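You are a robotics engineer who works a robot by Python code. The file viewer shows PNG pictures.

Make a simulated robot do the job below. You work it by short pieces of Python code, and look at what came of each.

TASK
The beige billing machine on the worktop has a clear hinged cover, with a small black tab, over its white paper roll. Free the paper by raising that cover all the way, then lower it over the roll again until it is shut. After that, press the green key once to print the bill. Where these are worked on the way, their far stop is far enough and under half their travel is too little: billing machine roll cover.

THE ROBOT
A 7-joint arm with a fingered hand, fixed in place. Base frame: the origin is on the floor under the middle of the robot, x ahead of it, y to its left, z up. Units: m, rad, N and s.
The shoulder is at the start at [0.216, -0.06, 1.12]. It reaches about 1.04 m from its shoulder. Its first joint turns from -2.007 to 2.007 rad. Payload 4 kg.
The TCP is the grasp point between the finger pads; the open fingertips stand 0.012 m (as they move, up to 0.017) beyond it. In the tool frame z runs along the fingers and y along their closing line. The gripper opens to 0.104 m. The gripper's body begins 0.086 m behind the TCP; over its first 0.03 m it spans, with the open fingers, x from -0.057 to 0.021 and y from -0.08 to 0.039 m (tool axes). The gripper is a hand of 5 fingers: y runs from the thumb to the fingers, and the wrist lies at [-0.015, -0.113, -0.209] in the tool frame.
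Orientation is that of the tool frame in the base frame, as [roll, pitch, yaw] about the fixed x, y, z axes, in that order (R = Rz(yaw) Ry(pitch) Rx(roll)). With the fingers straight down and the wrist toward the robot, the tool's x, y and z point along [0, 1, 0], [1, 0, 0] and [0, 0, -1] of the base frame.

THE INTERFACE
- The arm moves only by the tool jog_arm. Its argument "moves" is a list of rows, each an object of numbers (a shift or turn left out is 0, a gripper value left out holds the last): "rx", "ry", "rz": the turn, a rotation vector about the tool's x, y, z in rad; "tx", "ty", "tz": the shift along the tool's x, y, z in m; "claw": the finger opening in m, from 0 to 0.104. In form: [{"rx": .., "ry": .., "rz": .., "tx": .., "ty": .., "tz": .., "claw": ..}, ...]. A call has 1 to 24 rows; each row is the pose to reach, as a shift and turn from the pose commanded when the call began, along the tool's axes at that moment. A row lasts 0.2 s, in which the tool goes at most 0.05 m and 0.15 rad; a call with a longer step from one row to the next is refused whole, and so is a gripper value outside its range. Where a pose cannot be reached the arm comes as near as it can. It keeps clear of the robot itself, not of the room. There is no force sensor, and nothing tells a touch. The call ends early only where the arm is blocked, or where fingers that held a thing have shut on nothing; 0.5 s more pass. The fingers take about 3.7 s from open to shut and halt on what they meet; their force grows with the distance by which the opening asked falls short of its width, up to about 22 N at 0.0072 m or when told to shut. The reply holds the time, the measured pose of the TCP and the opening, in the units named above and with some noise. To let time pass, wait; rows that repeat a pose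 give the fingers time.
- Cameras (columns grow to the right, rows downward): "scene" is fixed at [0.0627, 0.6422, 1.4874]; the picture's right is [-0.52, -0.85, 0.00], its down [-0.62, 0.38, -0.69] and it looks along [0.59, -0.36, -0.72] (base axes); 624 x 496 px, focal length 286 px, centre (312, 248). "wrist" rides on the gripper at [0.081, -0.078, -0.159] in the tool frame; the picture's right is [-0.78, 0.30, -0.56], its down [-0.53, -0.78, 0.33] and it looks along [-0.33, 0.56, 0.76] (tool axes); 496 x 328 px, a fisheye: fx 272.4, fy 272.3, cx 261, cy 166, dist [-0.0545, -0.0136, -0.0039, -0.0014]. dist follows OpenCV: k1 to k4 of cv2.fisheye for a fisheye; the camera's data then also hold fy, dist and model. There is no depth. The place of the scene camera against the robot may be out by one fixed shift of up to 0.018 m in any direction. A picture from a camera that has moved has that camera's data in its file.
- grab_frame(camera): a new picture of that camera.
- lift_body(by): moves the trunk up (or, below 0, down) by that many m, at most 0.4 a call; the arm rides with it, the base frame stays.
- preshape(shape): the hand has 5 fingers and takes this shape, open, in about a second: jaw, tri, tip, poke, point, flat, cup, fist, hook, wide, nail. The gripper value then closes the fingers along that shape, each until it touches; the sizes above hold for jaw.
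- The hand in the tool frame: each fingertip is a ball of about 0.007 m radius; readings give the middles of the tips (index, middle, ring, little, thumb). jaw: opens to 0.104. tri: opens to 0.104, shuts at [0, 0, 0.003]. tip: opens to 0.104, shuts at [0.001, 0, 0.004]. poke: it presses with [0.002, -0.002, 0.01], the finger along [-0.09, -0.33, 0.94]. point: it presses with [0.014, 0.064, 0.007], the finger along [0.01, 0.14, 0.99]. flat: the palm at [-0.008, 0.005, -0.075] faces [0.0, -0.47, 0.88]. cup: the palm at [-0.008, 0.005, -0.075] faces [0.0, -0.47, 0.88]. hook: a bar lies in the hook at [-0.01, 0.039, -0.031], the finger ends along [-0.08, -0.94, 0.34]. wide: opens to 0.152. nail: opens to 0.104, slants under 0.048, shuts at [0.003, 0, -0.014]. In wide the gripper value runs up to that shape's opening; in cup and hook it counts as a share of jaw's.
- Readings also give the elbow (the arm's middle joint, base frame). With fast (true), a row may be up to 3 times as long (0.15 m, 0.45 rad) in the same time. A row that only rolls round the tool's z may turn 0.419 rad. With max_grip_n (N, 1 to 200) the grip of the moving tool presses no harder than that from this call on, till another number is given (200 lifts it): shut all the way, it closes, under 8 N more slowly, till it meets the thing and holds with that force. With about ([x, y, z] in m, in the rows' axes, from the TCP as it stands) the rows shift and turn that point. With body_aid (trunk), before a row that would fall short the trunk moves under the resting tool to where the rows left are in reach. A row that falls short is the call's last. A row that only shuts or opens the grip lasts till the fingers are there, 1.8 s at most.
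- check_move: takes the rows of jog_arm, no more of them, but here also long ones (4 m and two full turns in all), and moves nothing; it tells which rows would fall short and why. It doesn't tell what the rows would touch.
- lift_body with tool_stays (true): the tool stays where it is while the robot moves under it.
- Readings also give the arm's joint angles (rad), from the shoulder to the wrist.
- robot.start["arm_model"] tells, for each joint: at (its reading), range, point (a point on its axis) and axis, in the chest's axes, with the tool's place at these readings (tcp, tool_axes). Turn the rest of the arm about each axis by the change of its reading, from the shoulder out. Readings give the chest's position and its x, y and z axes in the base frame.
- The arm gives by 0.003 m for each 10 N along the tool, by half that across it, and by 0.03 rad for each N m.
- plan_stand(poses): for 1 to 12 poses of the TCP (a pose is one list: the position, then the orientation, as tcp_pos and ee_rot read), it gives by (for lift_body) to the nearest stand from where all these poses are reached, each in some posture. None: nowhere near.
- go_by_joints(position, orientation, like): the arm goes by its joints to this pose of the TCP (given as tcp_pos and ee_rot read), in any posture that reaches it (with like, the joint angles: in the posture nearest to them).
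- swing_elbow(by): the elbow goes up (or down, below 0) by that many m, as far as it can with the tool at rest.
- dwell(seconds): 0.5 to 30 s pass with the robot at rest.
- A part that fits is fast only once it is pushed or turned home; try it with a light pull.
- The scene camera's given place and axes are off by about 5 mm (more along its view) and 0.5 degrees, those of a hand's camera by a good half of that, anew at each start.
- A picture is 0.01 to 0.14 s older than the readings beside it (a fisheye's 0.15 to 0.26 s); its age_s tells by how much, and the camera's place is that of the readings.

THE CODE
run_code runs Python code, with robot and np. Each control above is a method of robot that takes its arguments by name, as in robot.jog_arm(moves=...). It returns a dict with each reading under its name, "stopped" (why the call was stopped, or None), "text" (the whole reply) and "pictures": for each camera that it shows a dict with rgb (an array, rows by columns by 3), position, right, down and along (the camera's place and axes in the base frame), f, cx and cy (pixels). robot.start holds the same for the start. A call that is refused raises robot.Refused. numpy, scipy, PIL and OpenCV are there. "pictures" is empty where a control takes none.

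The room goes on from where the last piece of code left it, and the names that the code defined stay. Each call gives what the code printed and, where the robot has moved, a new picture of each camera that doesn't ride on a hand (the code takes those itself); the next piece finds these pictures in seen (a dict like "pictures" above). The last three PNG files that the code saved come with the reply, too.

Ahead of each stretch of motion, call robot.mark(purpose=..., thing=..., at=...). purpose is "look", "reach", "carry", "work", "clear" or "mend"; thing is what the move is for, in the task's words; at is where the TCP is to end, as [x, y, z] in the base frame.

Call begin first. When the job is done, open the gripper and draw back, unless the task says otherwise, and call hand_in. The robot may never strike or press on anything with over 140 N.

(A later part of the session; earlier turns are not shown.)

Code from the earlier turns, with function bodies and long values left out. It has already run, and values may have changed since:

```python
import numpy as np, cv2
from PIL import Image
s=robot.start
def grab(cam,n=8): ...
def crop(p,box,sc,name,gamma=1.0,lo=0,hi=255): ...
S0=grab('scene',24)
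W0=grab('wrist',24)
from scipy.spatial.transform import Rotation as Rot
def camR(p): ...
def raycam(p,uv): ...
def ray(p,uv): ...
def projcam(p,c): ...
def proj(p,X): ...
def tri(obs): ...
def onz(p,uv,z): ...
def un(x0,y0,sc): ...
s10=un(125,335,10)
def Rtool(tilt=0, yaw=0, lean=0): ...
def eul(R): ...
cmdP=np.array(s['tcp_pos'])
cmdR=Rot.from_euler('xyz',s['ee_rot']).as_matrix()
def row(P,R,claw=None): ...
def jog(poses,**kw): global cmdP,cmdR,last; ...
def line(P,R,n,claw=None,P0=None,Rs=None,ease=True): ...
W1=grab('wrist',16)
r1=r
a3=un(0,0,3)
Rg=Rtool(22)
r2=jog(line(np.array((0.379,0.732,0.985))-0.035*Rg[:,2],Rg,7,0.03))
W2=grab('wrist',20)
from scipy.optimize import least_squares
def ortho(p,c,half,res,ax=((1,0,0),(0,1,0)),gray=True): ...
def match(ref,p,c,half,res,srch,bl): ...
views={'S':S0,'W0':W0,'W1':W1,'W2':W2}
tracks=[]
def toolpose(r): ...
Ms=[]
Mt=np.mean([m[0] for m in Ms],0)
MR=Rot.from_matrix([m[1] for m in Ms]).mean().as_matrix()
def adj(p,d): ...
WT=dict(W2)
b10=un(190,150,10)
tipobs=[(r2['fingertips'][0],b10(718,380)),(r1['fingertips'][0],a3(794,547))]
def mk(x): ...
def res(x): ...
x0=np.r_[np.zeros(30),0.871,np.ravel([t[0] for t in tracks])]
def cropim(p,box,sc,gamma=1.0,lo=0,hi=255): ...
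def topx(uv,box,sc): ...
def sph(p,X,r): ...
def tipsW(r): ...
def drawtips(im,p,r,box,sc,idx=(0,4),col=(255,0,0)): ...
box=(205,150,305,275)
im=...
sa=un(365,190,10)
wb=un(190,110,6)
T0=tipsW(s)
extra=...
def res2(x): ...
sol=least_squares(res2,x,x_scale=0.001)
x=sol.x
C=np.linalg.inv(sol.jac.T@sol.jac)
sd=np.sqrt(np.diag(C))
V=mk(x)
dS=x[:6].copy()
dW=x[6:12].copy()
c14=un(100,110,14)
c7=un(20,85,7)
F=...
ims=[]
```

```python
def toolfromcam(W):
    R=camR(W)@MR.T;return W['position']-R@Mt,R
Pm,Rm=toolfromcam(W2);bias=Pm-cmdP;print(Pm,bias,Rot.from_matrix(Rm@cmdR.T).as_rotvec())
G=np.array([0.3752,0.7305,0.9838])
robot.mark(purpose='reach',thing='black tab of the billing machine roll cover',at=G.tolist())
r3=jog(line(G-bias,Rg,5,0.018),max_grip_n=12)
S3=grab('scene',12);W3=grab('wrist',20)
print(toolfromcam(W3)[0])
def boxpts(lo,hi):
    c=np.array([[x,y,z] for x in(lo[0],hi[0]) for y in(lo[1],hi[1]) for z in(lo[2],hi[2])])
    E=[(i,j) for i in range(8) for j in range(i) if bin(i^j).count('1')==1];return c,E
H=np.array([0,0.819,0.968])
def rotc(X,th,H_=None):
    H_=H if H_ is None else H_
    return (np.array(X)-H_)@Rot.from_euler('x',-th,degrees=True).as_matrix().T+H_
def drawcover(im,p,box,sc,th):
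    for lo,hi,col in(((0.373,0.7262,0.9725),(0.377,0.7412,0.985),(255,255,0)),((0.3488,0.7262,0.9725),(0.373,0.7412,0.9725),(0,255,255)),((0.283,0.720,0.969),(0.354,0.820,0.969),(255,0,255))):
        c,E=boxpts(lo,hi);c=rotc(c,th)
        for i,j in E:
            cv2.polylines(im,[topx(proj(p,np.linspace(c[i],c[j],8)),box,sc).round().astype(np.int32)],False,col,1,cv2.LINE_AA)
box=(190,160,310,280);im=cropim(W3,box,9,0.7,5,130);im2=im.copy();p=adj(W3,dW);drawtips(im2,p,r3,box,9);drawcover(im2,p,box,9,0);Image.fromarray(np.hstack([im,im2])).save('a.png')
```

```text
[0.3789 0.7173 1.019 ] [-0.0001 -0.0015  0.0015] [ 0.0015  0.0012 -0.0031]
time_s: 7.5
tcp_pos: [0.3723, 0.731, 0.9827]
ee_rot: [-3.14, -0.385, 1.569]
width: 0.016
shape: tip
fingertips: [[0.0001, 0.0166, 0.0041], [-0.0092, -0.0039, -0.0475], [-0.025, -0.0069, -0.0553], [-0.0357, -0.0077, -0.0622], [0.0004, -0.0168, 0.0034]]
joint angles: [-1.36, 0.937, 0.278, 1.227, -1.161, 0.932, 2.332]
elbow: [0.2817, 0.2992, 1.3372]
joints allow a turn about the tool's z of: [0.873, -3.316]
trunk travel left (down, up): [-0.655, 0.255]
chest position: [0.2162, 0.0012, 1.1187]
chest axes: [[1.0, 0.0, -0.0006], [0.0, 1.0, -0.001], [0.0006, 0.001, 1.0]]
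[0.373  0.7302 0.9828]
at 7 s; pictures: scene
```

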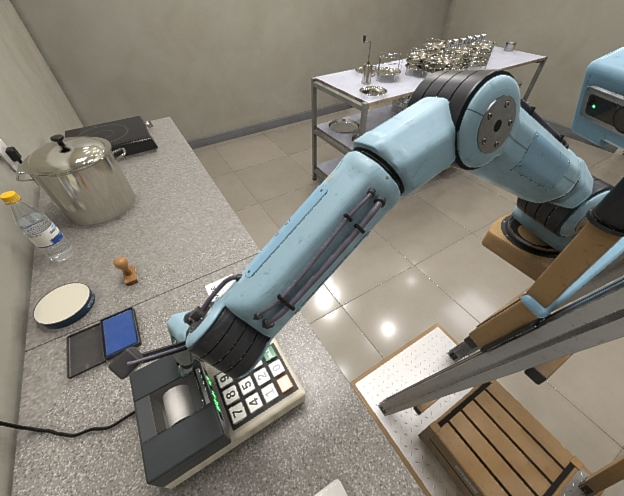

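View /workdir/runs/start0/a.png

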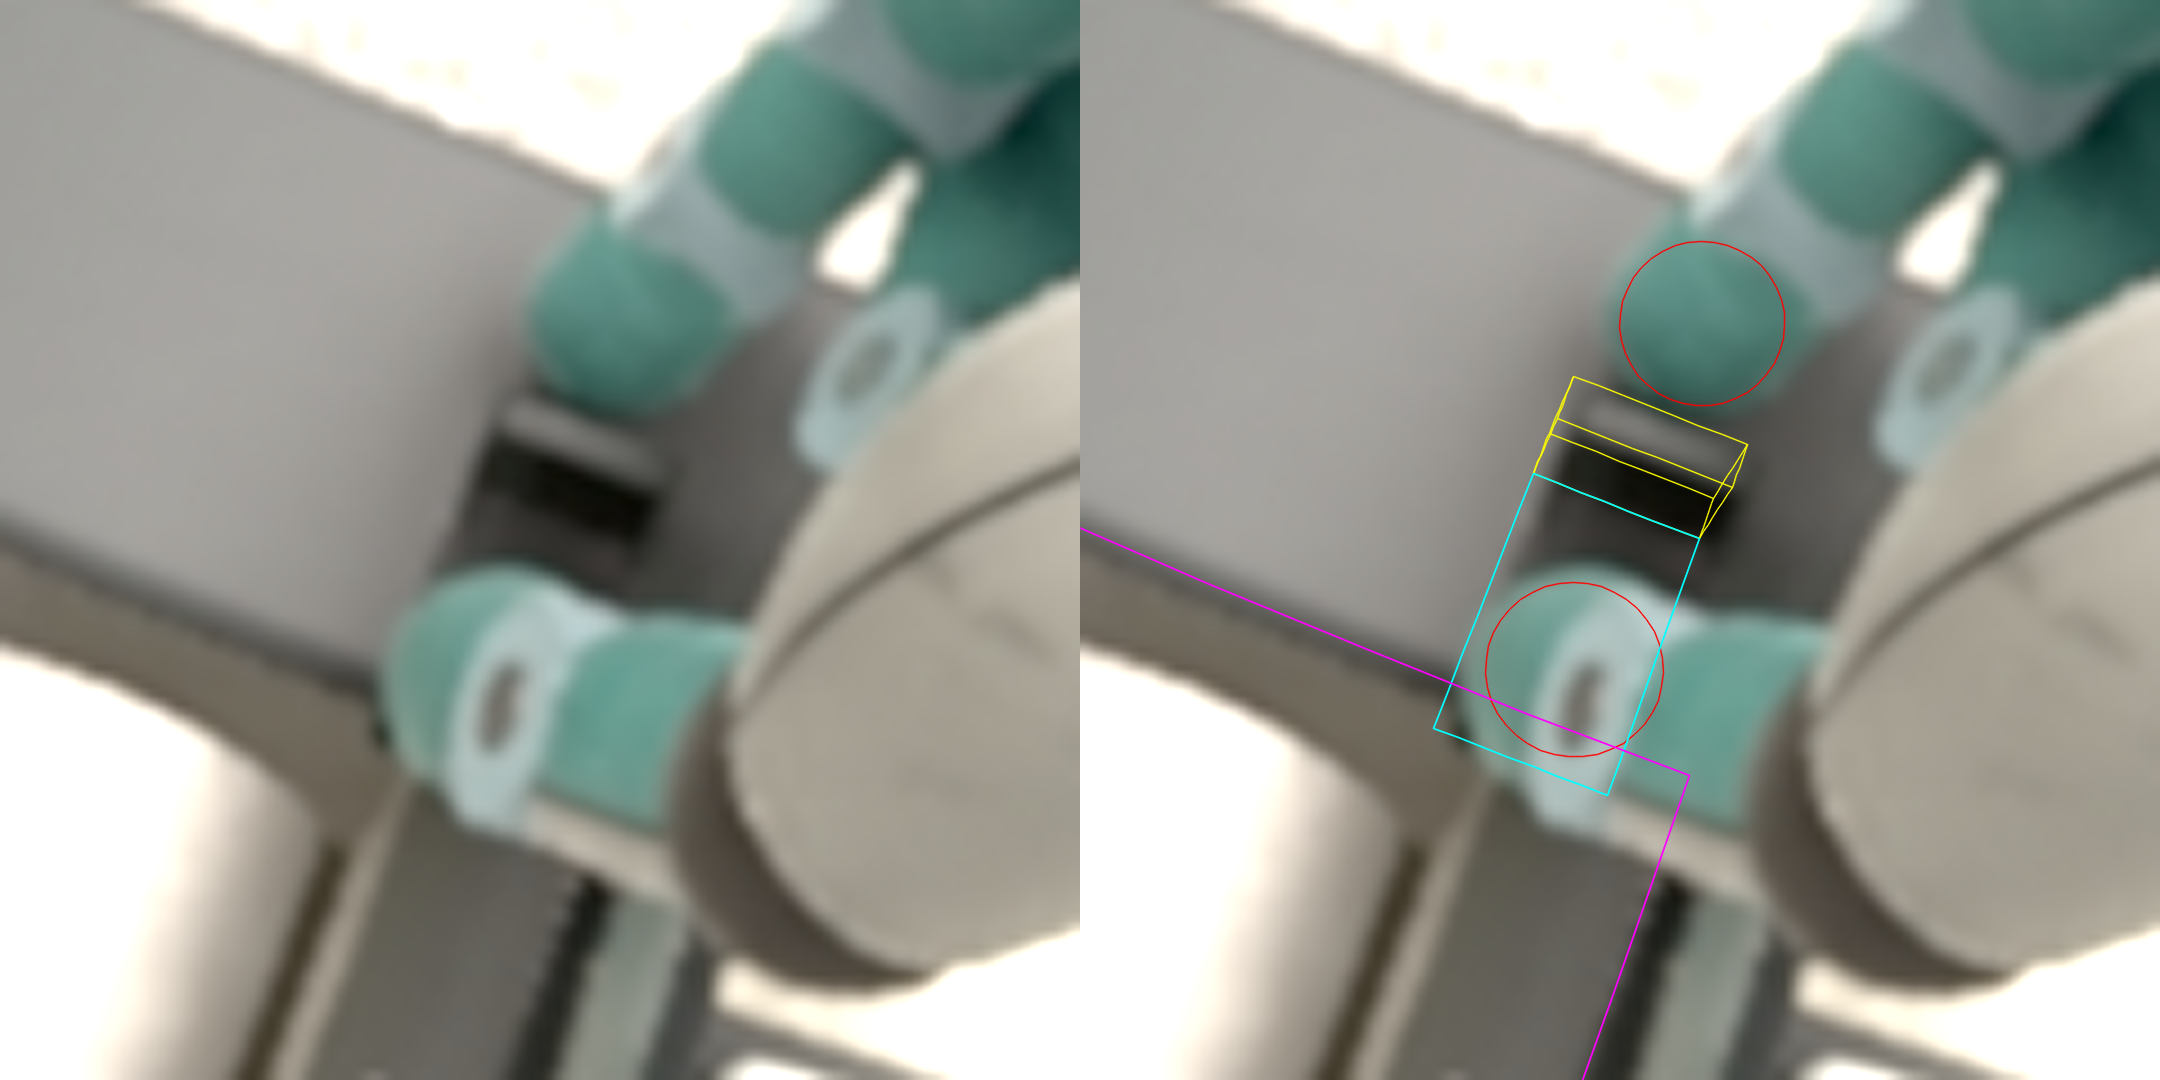

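```python
robot.mark(purpose='reach',thing='black tab of the billing machine roll cover',at=G.tolist())
Pg=cmdP+[0.0015,-0.001,-0.0005]
r4=jog([(Pg,Rg,0.012),(Pg,Rg,0.0)],max_grip_n=12)
W4=grab('wrist',20)
print(toolfromcam(W4)[0],cmdP)
box=(190,160,310,280);im=cropim(W4,box,7,0.7,5,130);im2=im.copy();p=adj(W4,dW);drawtips(im2,p,r4,box,7);drawcover(im2,p,box,7,0);Image.fromarray(np.hstack([im,im2])).save('g4.png')
```

```text
time_s: 8.8
tcp_pos: [0.3748, 0.7308, 0.9821]
ee_rot: [-3.14, -0.385, 1.567]
width: 0.0089
shape: tip
fingertips: [[0.0007, 0.0058, 0.0031], [-0.0075, -0.0034, -0.0545], [-0.0251, -0.0066, -0.063], [-0.0358, -0.0067, -0.0687], [0.0, -0.008, 0.001]]
joint angles: [-1.358, 0.937, 0.276, 1.23, -1.162, 0.93, 2.334]
elbow: [0.2842, 0.2956, 1.3398]
joints allow a turn about the tool's z of: [1.047, -3.316]
trunk travel left (down, up): [-0.655, 0.255]
chest position: [0.2162, 0.0012, 1.1187]
chest axes: [[1.0, 0.0, -0.0006], [0.0, 1.0, -0.001], [0.0006, 0.001, 1.0]]
[0.3756 0.7287 0.9833] [0.3768 0.731  0.9818]
at 9 s; pictures: scene, g4.png
```

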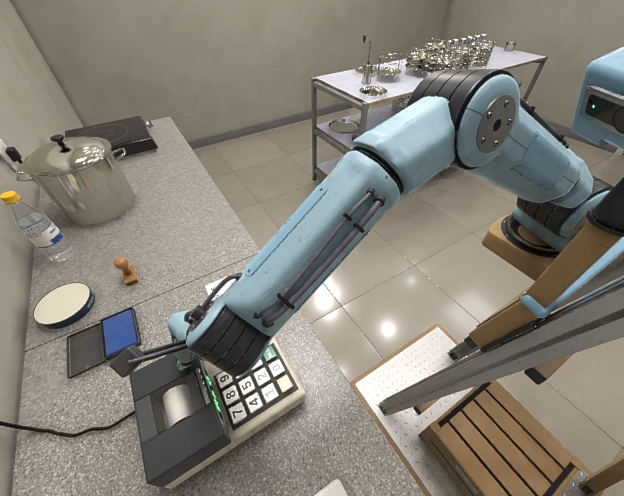

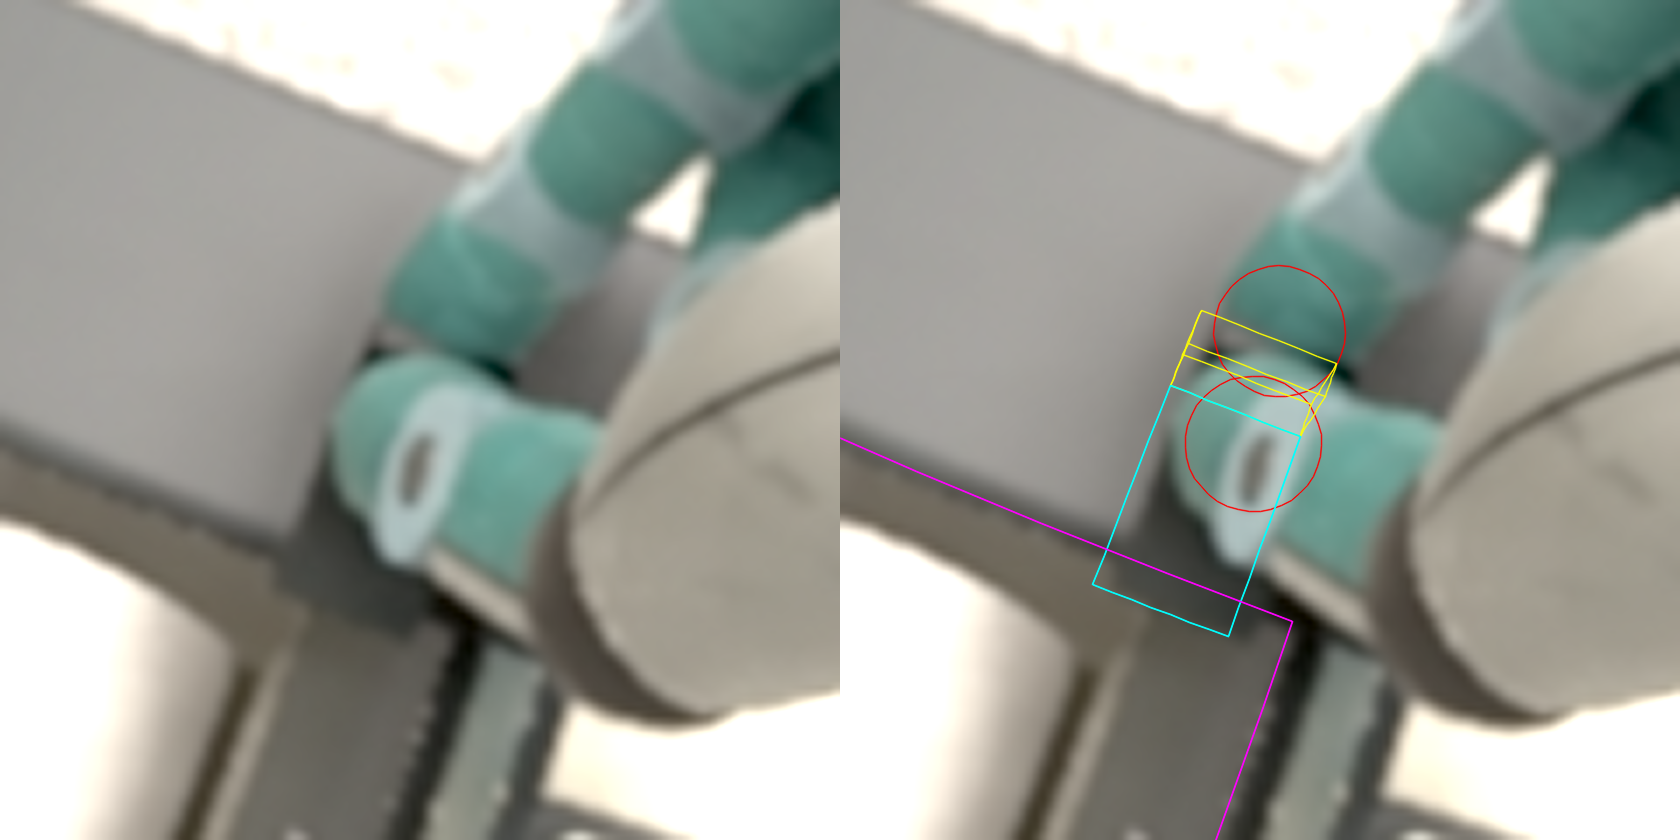

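```python
for i in range(3): print(robot.check_move(moves=[{'tx':0.0}])['text'])
print(robot.grab_frame(camera='wrist').keys())
W4=grab('wrist',40)
box=(220,180,290,250)
from scipy.signal import fftconvolve
def sharpen(p,sg=0.9,it=12):
    q=dict(p);a=p['rgbf'].astype(np.float32)+1;u=a.copy()
    for i in range(it): u*=cv2.GaussianBlur(a/cv2.GaussianBlur(u,(0,0),sg),(0,0),sg)
    q['rgbf']=u-1;return q
Image.fromarray(np.hstack([cropim(sharpen(W3),box,11,0.7,5,110),cropim(sharpen(W4),box,11,0.7,5,110)])).save('g4b.png')
```

```text
every row is in reach
fingertips at the last pose, as now bent (base frame): [[0.383, 0.732, 0.98], [0.373, 0.702, 1.032], [0.369, 0.683, 1.032], [0.369, 0.671, 1.033], [0.369, 0.731, 0.982]]
every row is in reach
fingertips at the last pose, as now bent (base frame): [[0.383, 0.732, 0.98], [0.373, 0.702, 1.032], [0.369, 0.683, 1.032], [0.369, 0.671, 1.033], [0.369, 0.731, 0.982]]
every row is in reach
fingertips at the last pose, as now bent (base frame): [[0.383, 0.732, 0.98], [0.373, 0.702, 1.032], [0.369, 0.683, 1.032], [0.369, 0.671, 1.033], [0.369, 0.731, 0.982]]
dict_keys(['stopped', 'text', 'taken', 'pictures'])
at 9 s; pictures: scene, g4b.png
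```

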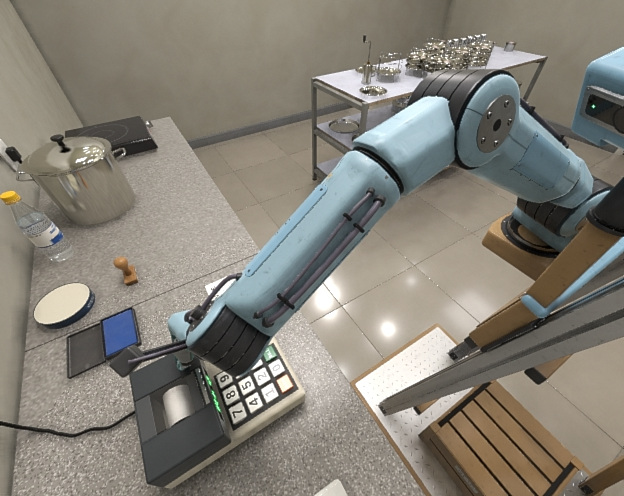

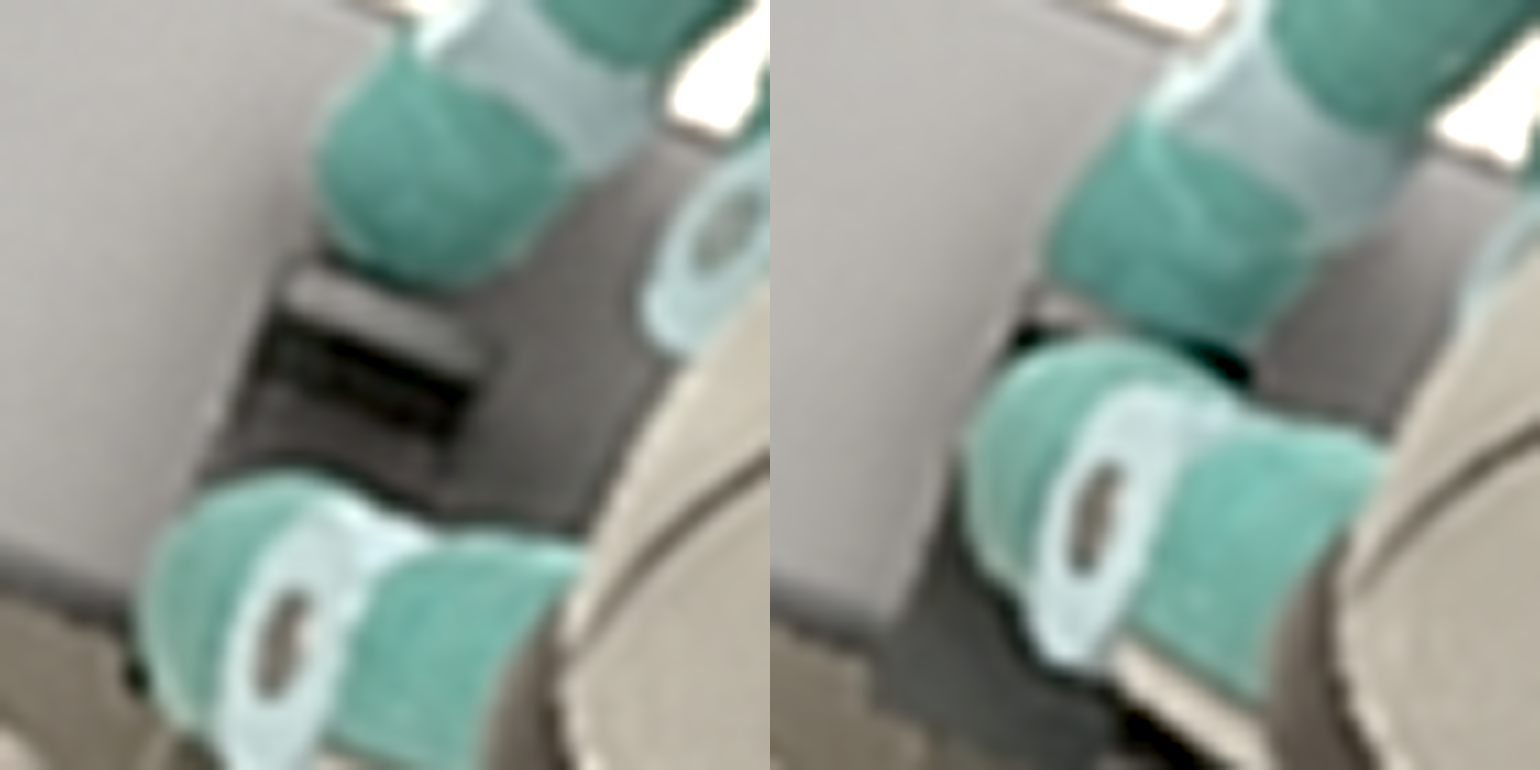

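```python
Cg=np.array([0.375,0.732,0.980]);P_closed=cmdP.copy()
def arcpose(th,tilt=22,dr=0,dn=0,yaw=0):
    R=Rtool(tilt,yaw)
    c=rotc(Cg+[0,-dr,dn],th)
    return (P_closed+0.003*Rg[:,2]+(c-Cg)-0.003*R[:,2],R)
def look(r,th,name,box=(130,110,330,328),sc=5):
    S=grab('scene',10);W=grab('wrist',16);p=adj(W,dW)
    im=cropim(sharpen(W,0.9,6),box,sc,0.75,5,190);im2=im.copy();drawtips(im2,p,r,box,sc);drawcover(im2,p,box,sc,th)
    Image.fromarray(np.hstack([im,im2])).save(name+'_w.png')
    b=(105,315,235,465);im=cropim(S,b,7,0.75,5,210);im2=im.copy();drawcover(im2,adj(S,dS),b,7,th)
    Image.fromarray(np.hstack([im,im2])).save(name+'_s.png')
    print('tool',toolfromcam(W)[0],'cmd',cmdP)
    return S,W
ps=[arcpose(t) for t in (2,6,12,18,24,30,35)]
robot.mark(purpose='work',thing='billing machine roll cover',at=arcpose(90)[0].tolist())
r5=jog(ps)
S5,W5=look(r5,35,'l5')
```

```text
time_s: 10.7
tcp_pos: [0.3757, 0.7521, 1.0308]
ee_rot: [-3.14, -0.382, 1.567]
width: 0.0063
shape: tip
fingertips: [[0.0007, 0.0058, 0.0031], [-0.0079, -0.0023, -0.0571], [-0.0258, -0.0037, -0.0662], [-0.0371, -0.0042, -0.0687], [0.0006, -0.0065, 0.0023]]
joint angles: [-1.36, 0.946, 0.307, 1.077, -1.094, 1.019, 2.189]
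elbow: [0.281, 0.3004, 1.3354]
joints allow a turn about the tool's z of: [0.698, -3.142]
trunk travel left (down, up): [-0.655, 0.255]
chest position: [0.2162, 0.0015, 1.1187]
chest axes: [[1.0, 0.0, -0.0006], [0.0, 1.0, -0.0012], [0.0006, 0.0012, 1.0]]
tool [0.3752 0.7528 1.0296] cmd [0.3768 0.7537 1.0295]
at 11 s; pictures: scene, l5_w.png, l5_s.png
```

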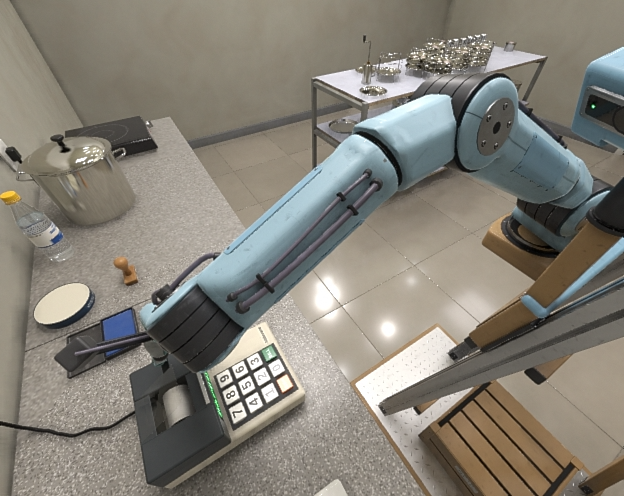

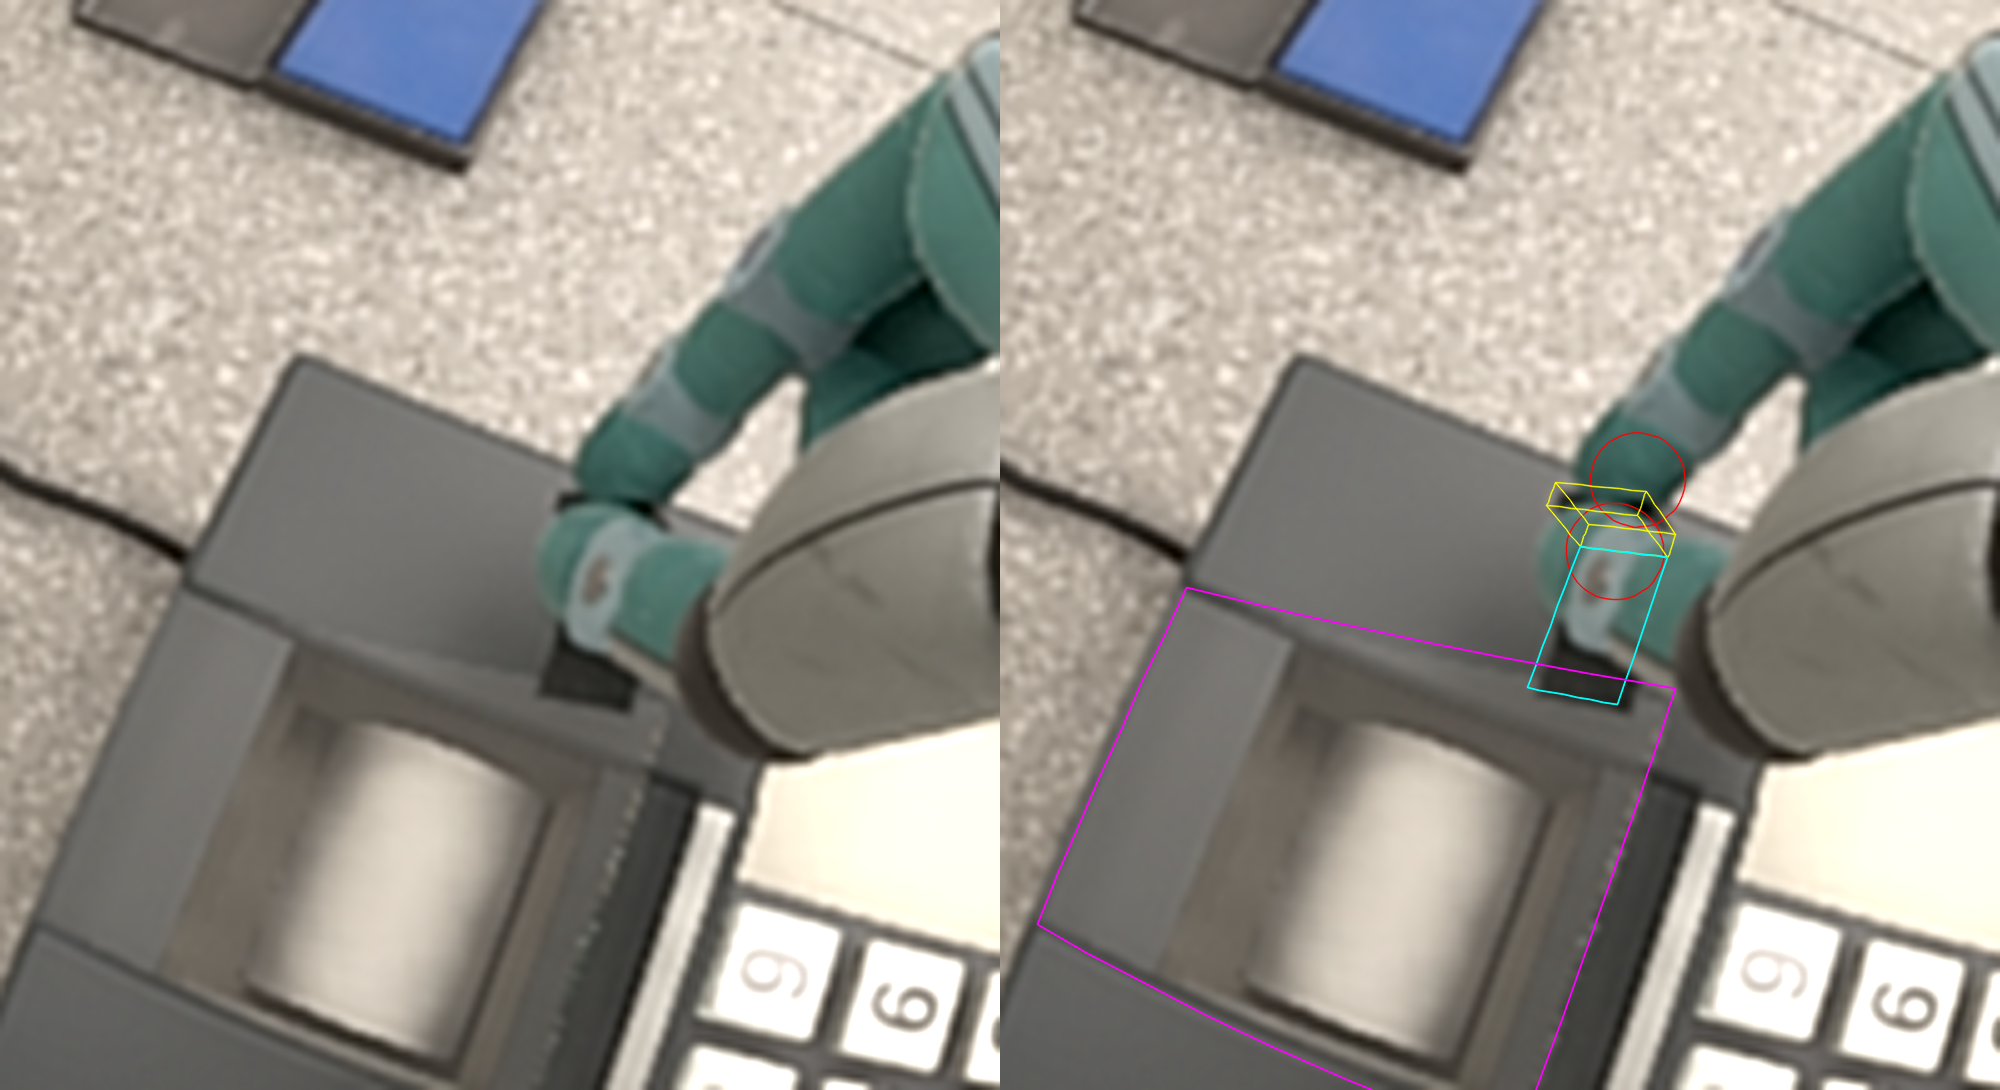

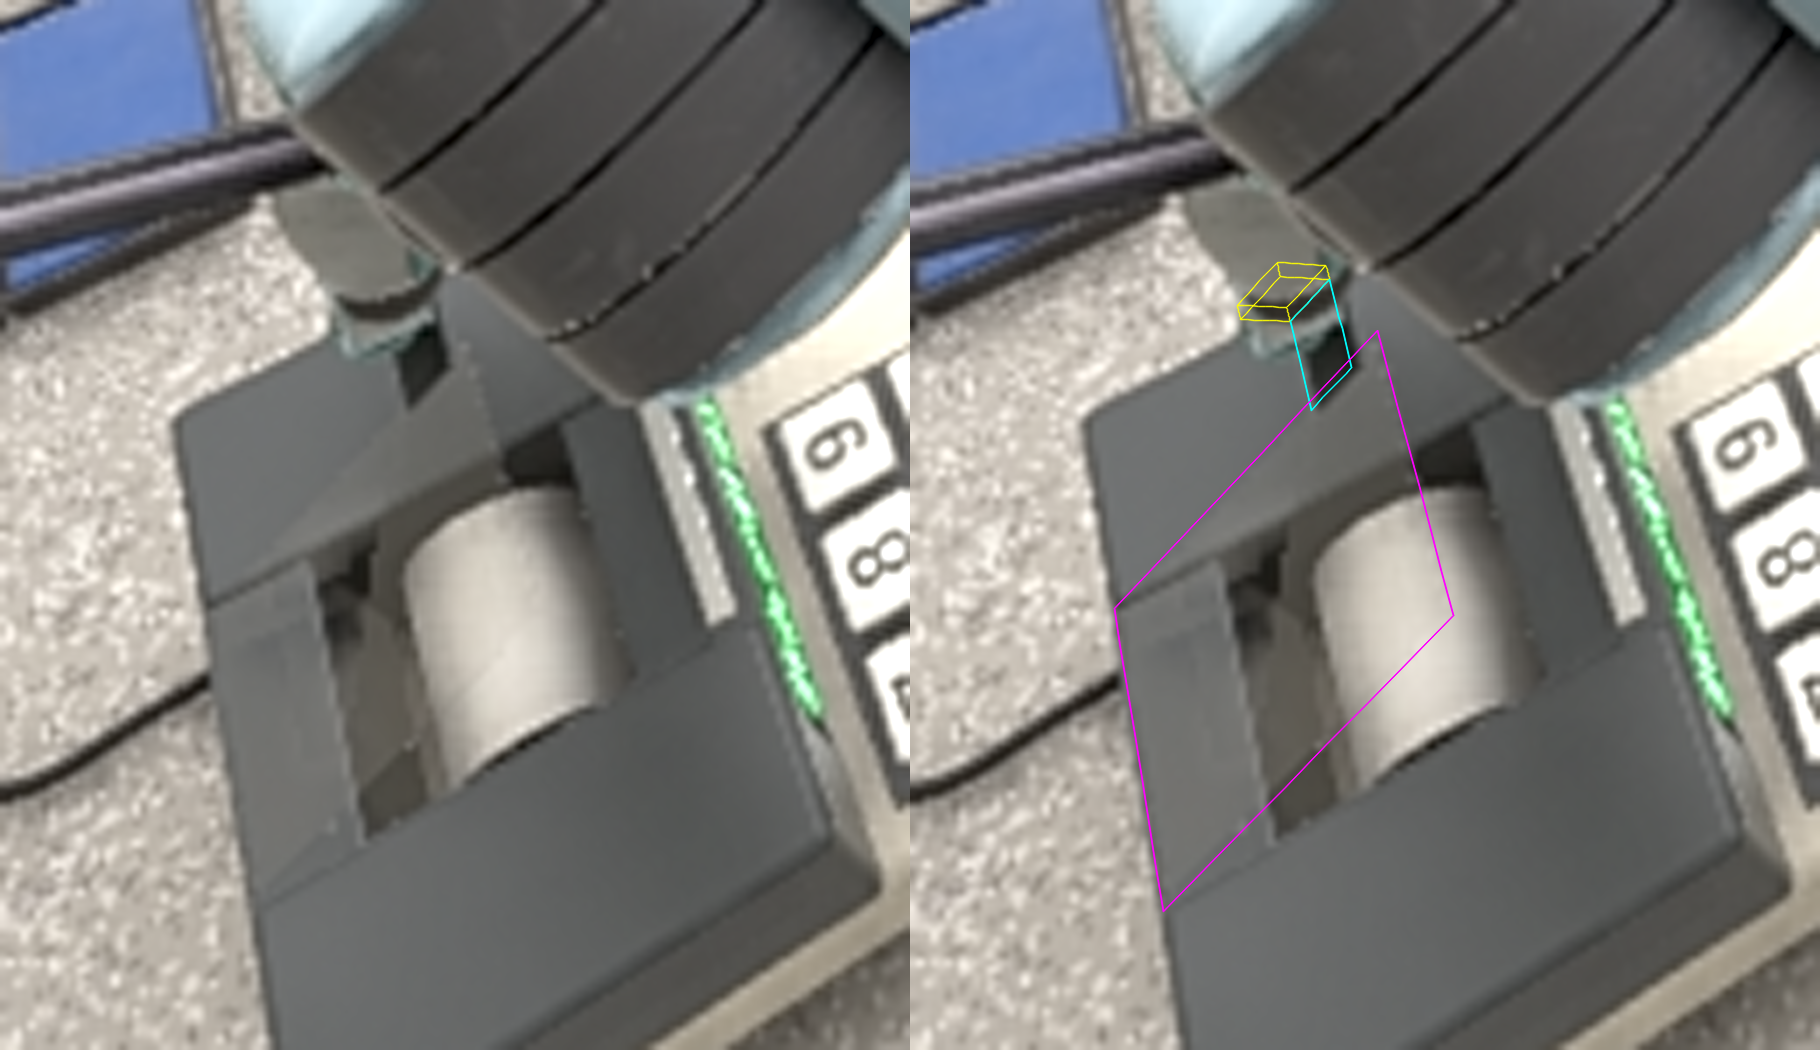

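```python
for th in (65,75,85,90,100,110):
    for t in (12,15,18,20,22,24,26,28,30,33,36):
        if 'every row' in robot.check_move(moves=[row(*arcpose(th,t))])['text']: print(th,t);break
ps=[arcpose(t,tl) for t,tl in ((38,22),(43,21.5),(49,21),(55,20.5),(61,20),(65,20))]
r6=jog(ps)
S6,W6=look(r6,65,'l6')
```

```text
65 12
75 18
85 22
90 24
100 28
110 30
time_s: 12.3
tcp_pos: [0.3751, 0.7917, 1.0521]
ee_rot: [-3.136, -0.346, 1.565]
width: 0.0063
shape: tip
fingertips: [[0.0015, 0.0057, 0.0015], [-0.0079, -0.0023, -0.0571], [-0.0258, -0.0037, -0.0662], [-0.0371, -0.0042, -0.0687], [0.0015, -0.0061, 0.0018]]
joint angles: [-1.401, 1.087, 0.337, 0.714, -1.028, 1.182, 1.963]
elbow: [0.2704, 0.3333, 1.2827]
joints allow a turn about the tool's z of: [0.175, -1.396]
trunk travel left (down, up): [-0.655, 0.255]
chest position: [0.2162, 0.0016, 1.1187]
chest axes: [[1.0, 0.0, -0.0006], [0.0, 1.0, -0.0013], [0.0006, 0.0013, 1.0]]
tool [0.375  0.7916 1.0544] cmd [0.3768 0.7922 1.0537]
at 14 s; pictures: scene, l6_w.png, l6_s.png
```

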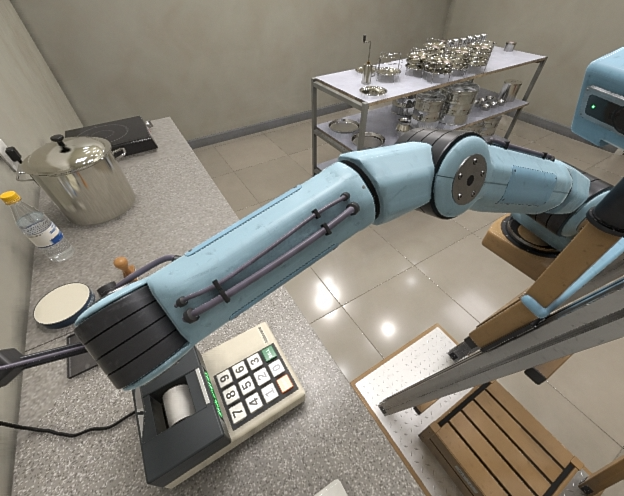

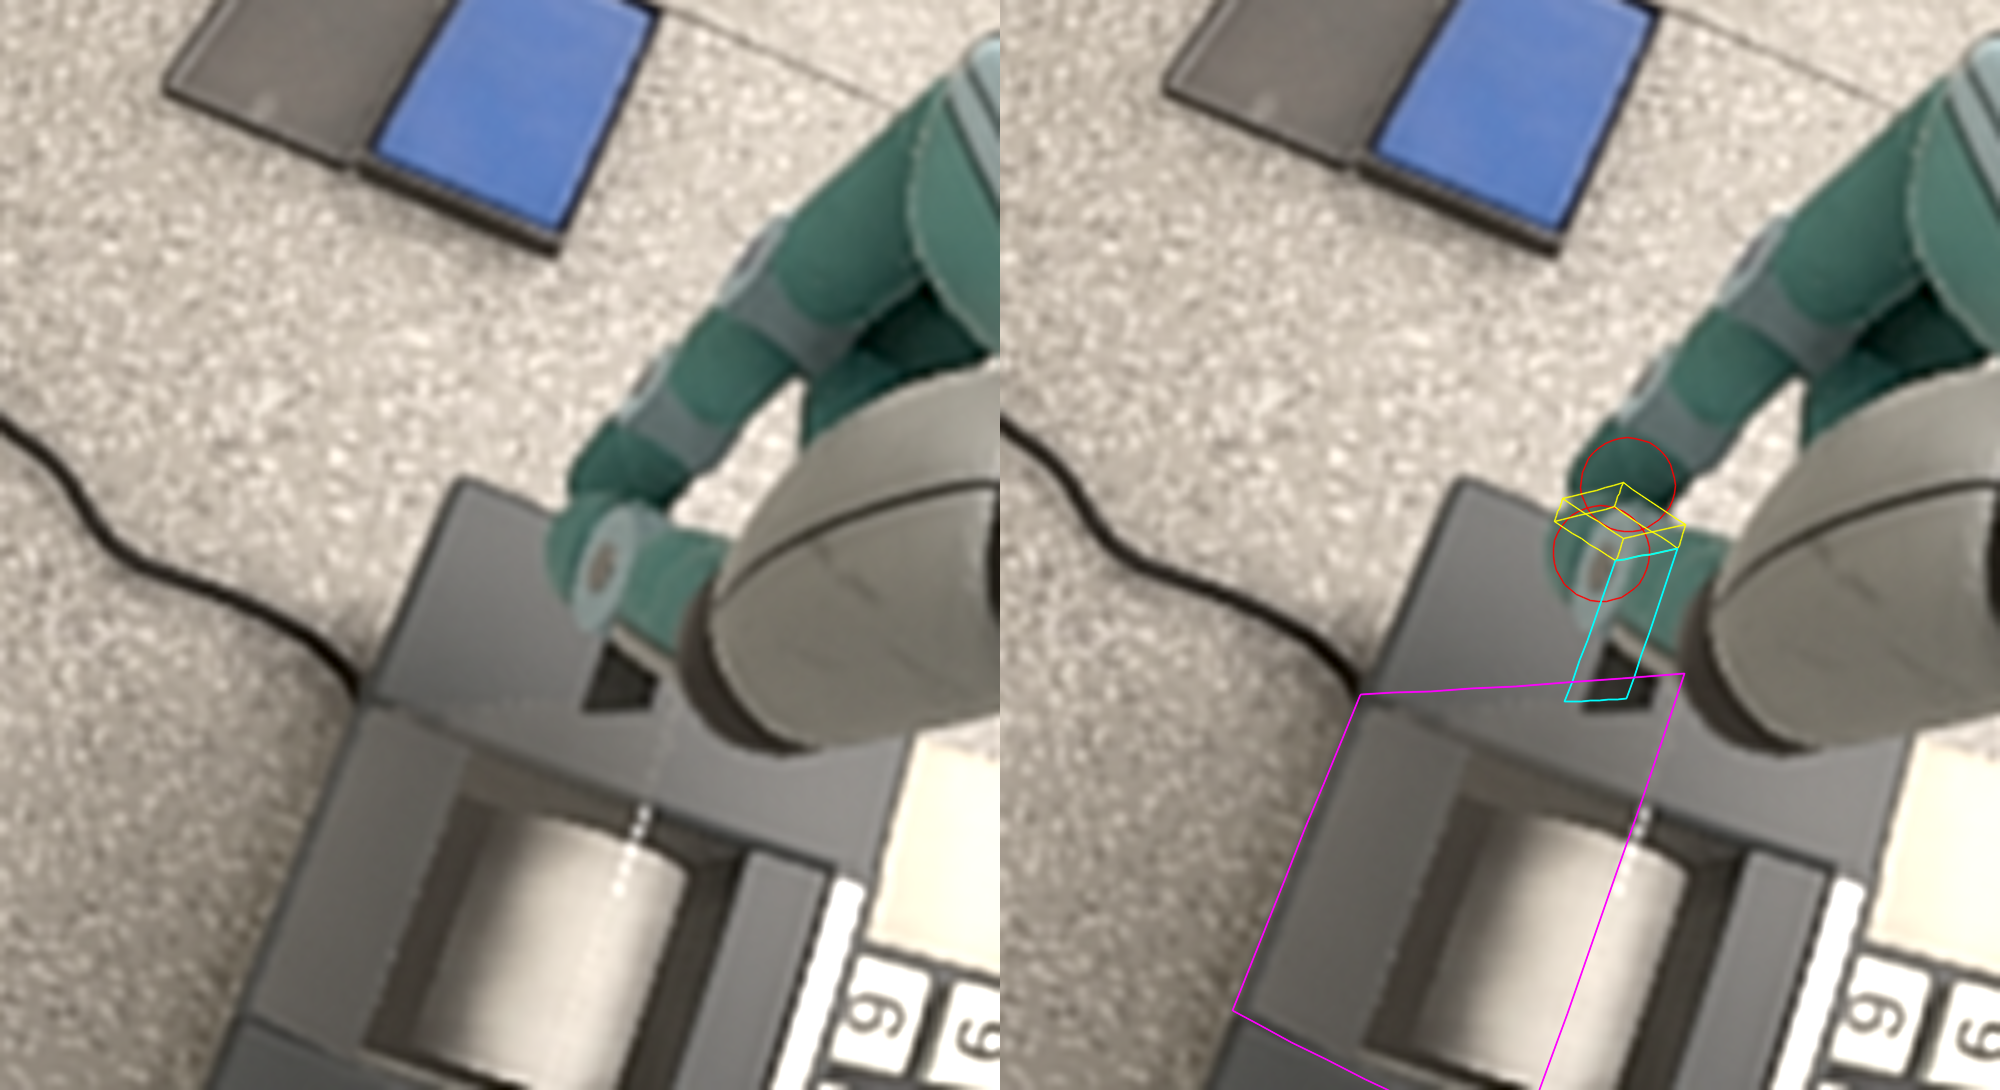

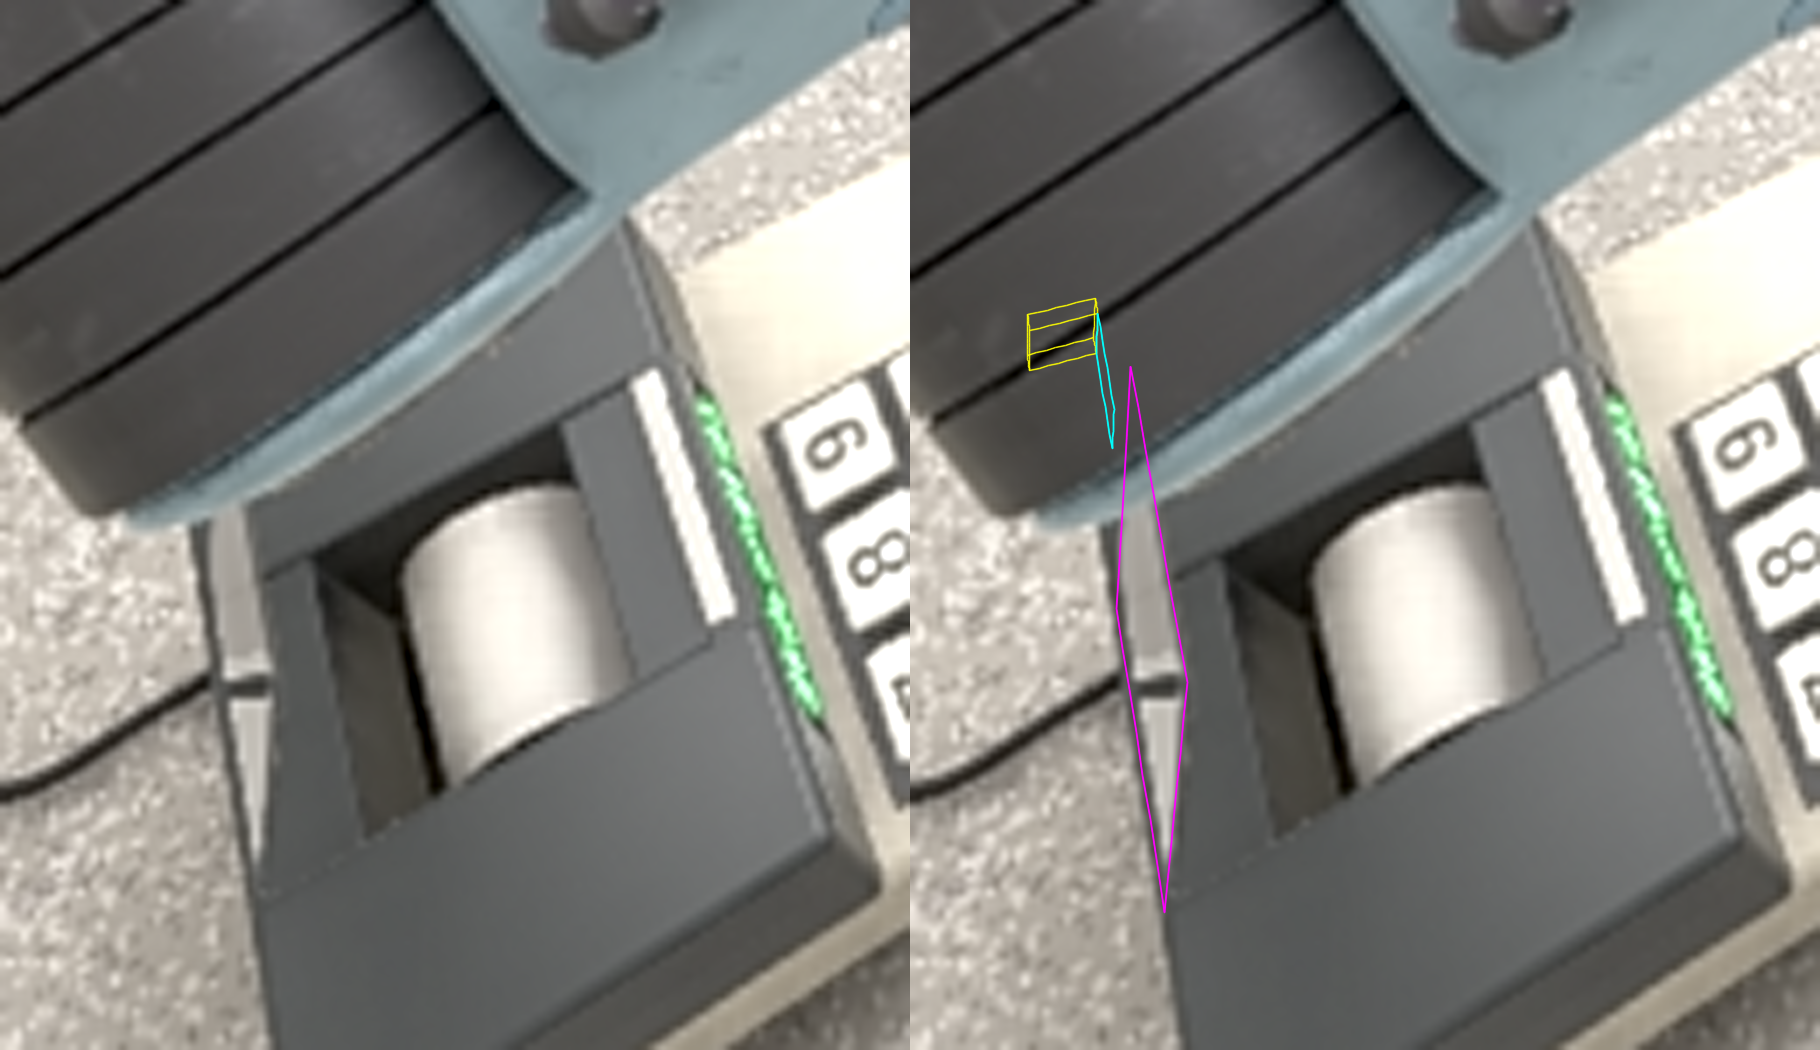

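```python
W6=grab('wrist',40)
box=(225,185,285,260)
Image.fromarray(np.hstack([cropim(sharpen(w),box,10,0.7,5,110) for w in (W4,W5,W6)])).save('g6.png')
print(robot.check_move(moves=[{'tx':0.0}])['text'],cmdP)
for th in (80,90,100):
  for yaw in (5,10):
    for t in (12,14,16,18,20,22,24,26,28,30,33,36):
        if 'every row' in robot.check_move(moves=[row(*arcpose(th,t,yaw=yaw))])['text']: print(th,yaw,t);break
```

```text
every row is in reach
fingertips at the last pose, as now bent (base frame): [[0.38, 0.794, 1.054], [0.374, 0.764, 1.106], [0.372, 0.745, 1.108], [0.371, 0.733, 1.108], [0.372, 0.792, 1.053]] [0.3768 0.7922 1.0537]
80 5 16
80 10 14
90 5 20
90 10 18
100 5 24
100 10 22
at 14 s; pictures: scene, g6.png
```

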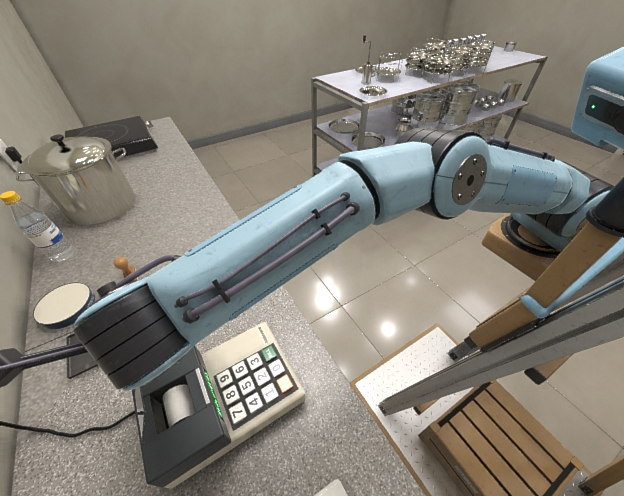

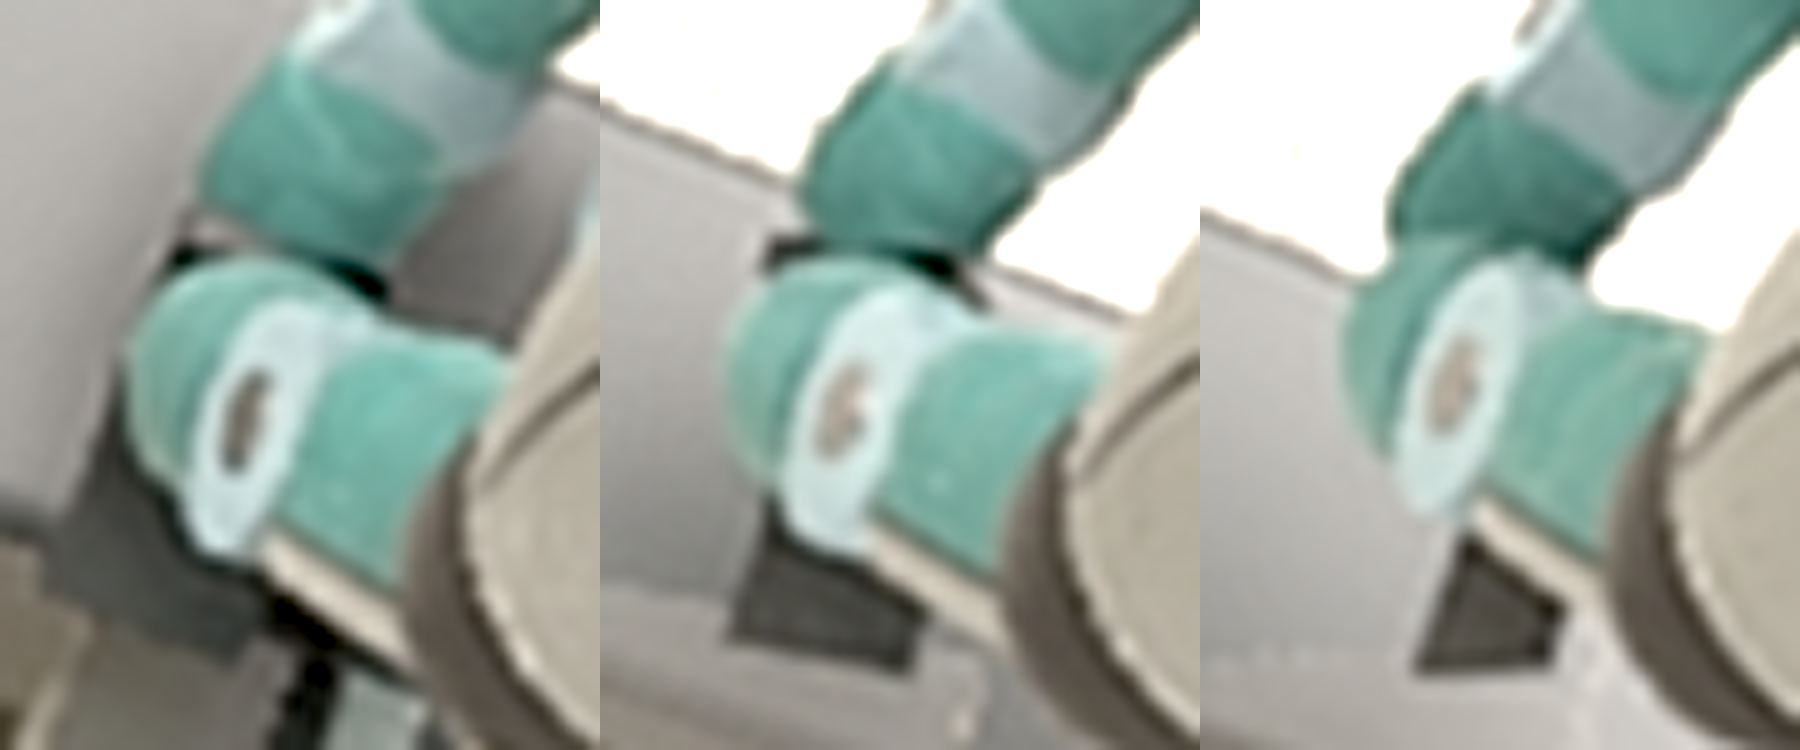

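```python
ps=[arcpose(t,20,dr=-0.001) for t in (68,72,75,77)]
r7=jog(ps)
S7,W7=look(r7,77,'l7')
```

```text
time_s: 14.9
tcp_pos: [0.3751, 0.8089, 1.0563]
ee_rot: [-3.138, -0.346, 1.564]
width: 0.0039
shape: tip
fingertips: [[0.0023, 0.0062, 0.003], [-0.0079, -0.0023, -0.0571], [-0.0258, -0.0037, -0.0662], [-0.0371, -0.0042, -0.0687], [0.0004, -0.0077, 0.0016]]
joint angles: [-1.433, 1.183, 0.344, 0.499, -1.014, 1.248, 1.866]
elbow: [0.2591, 0.3462, 1.244]
joints allow a turn about the tool's z of: [0.0, -1.396]
trunk travel left (down, up): [-0.655, 0.255]
chest position: [0.2162, 0.0014, 1.1187]
chest axes: [[1.0, 0.0, -0.0006], [0.0, 1.0, -0.0012], [0.0006, 0.0012, 1.0]]
tool [0.3761 0.8088 1.0568] cmd [0.3768 0.8105 1.0563]
at 15 s; pictures: scene, l7_w.png, l7_s.png
```

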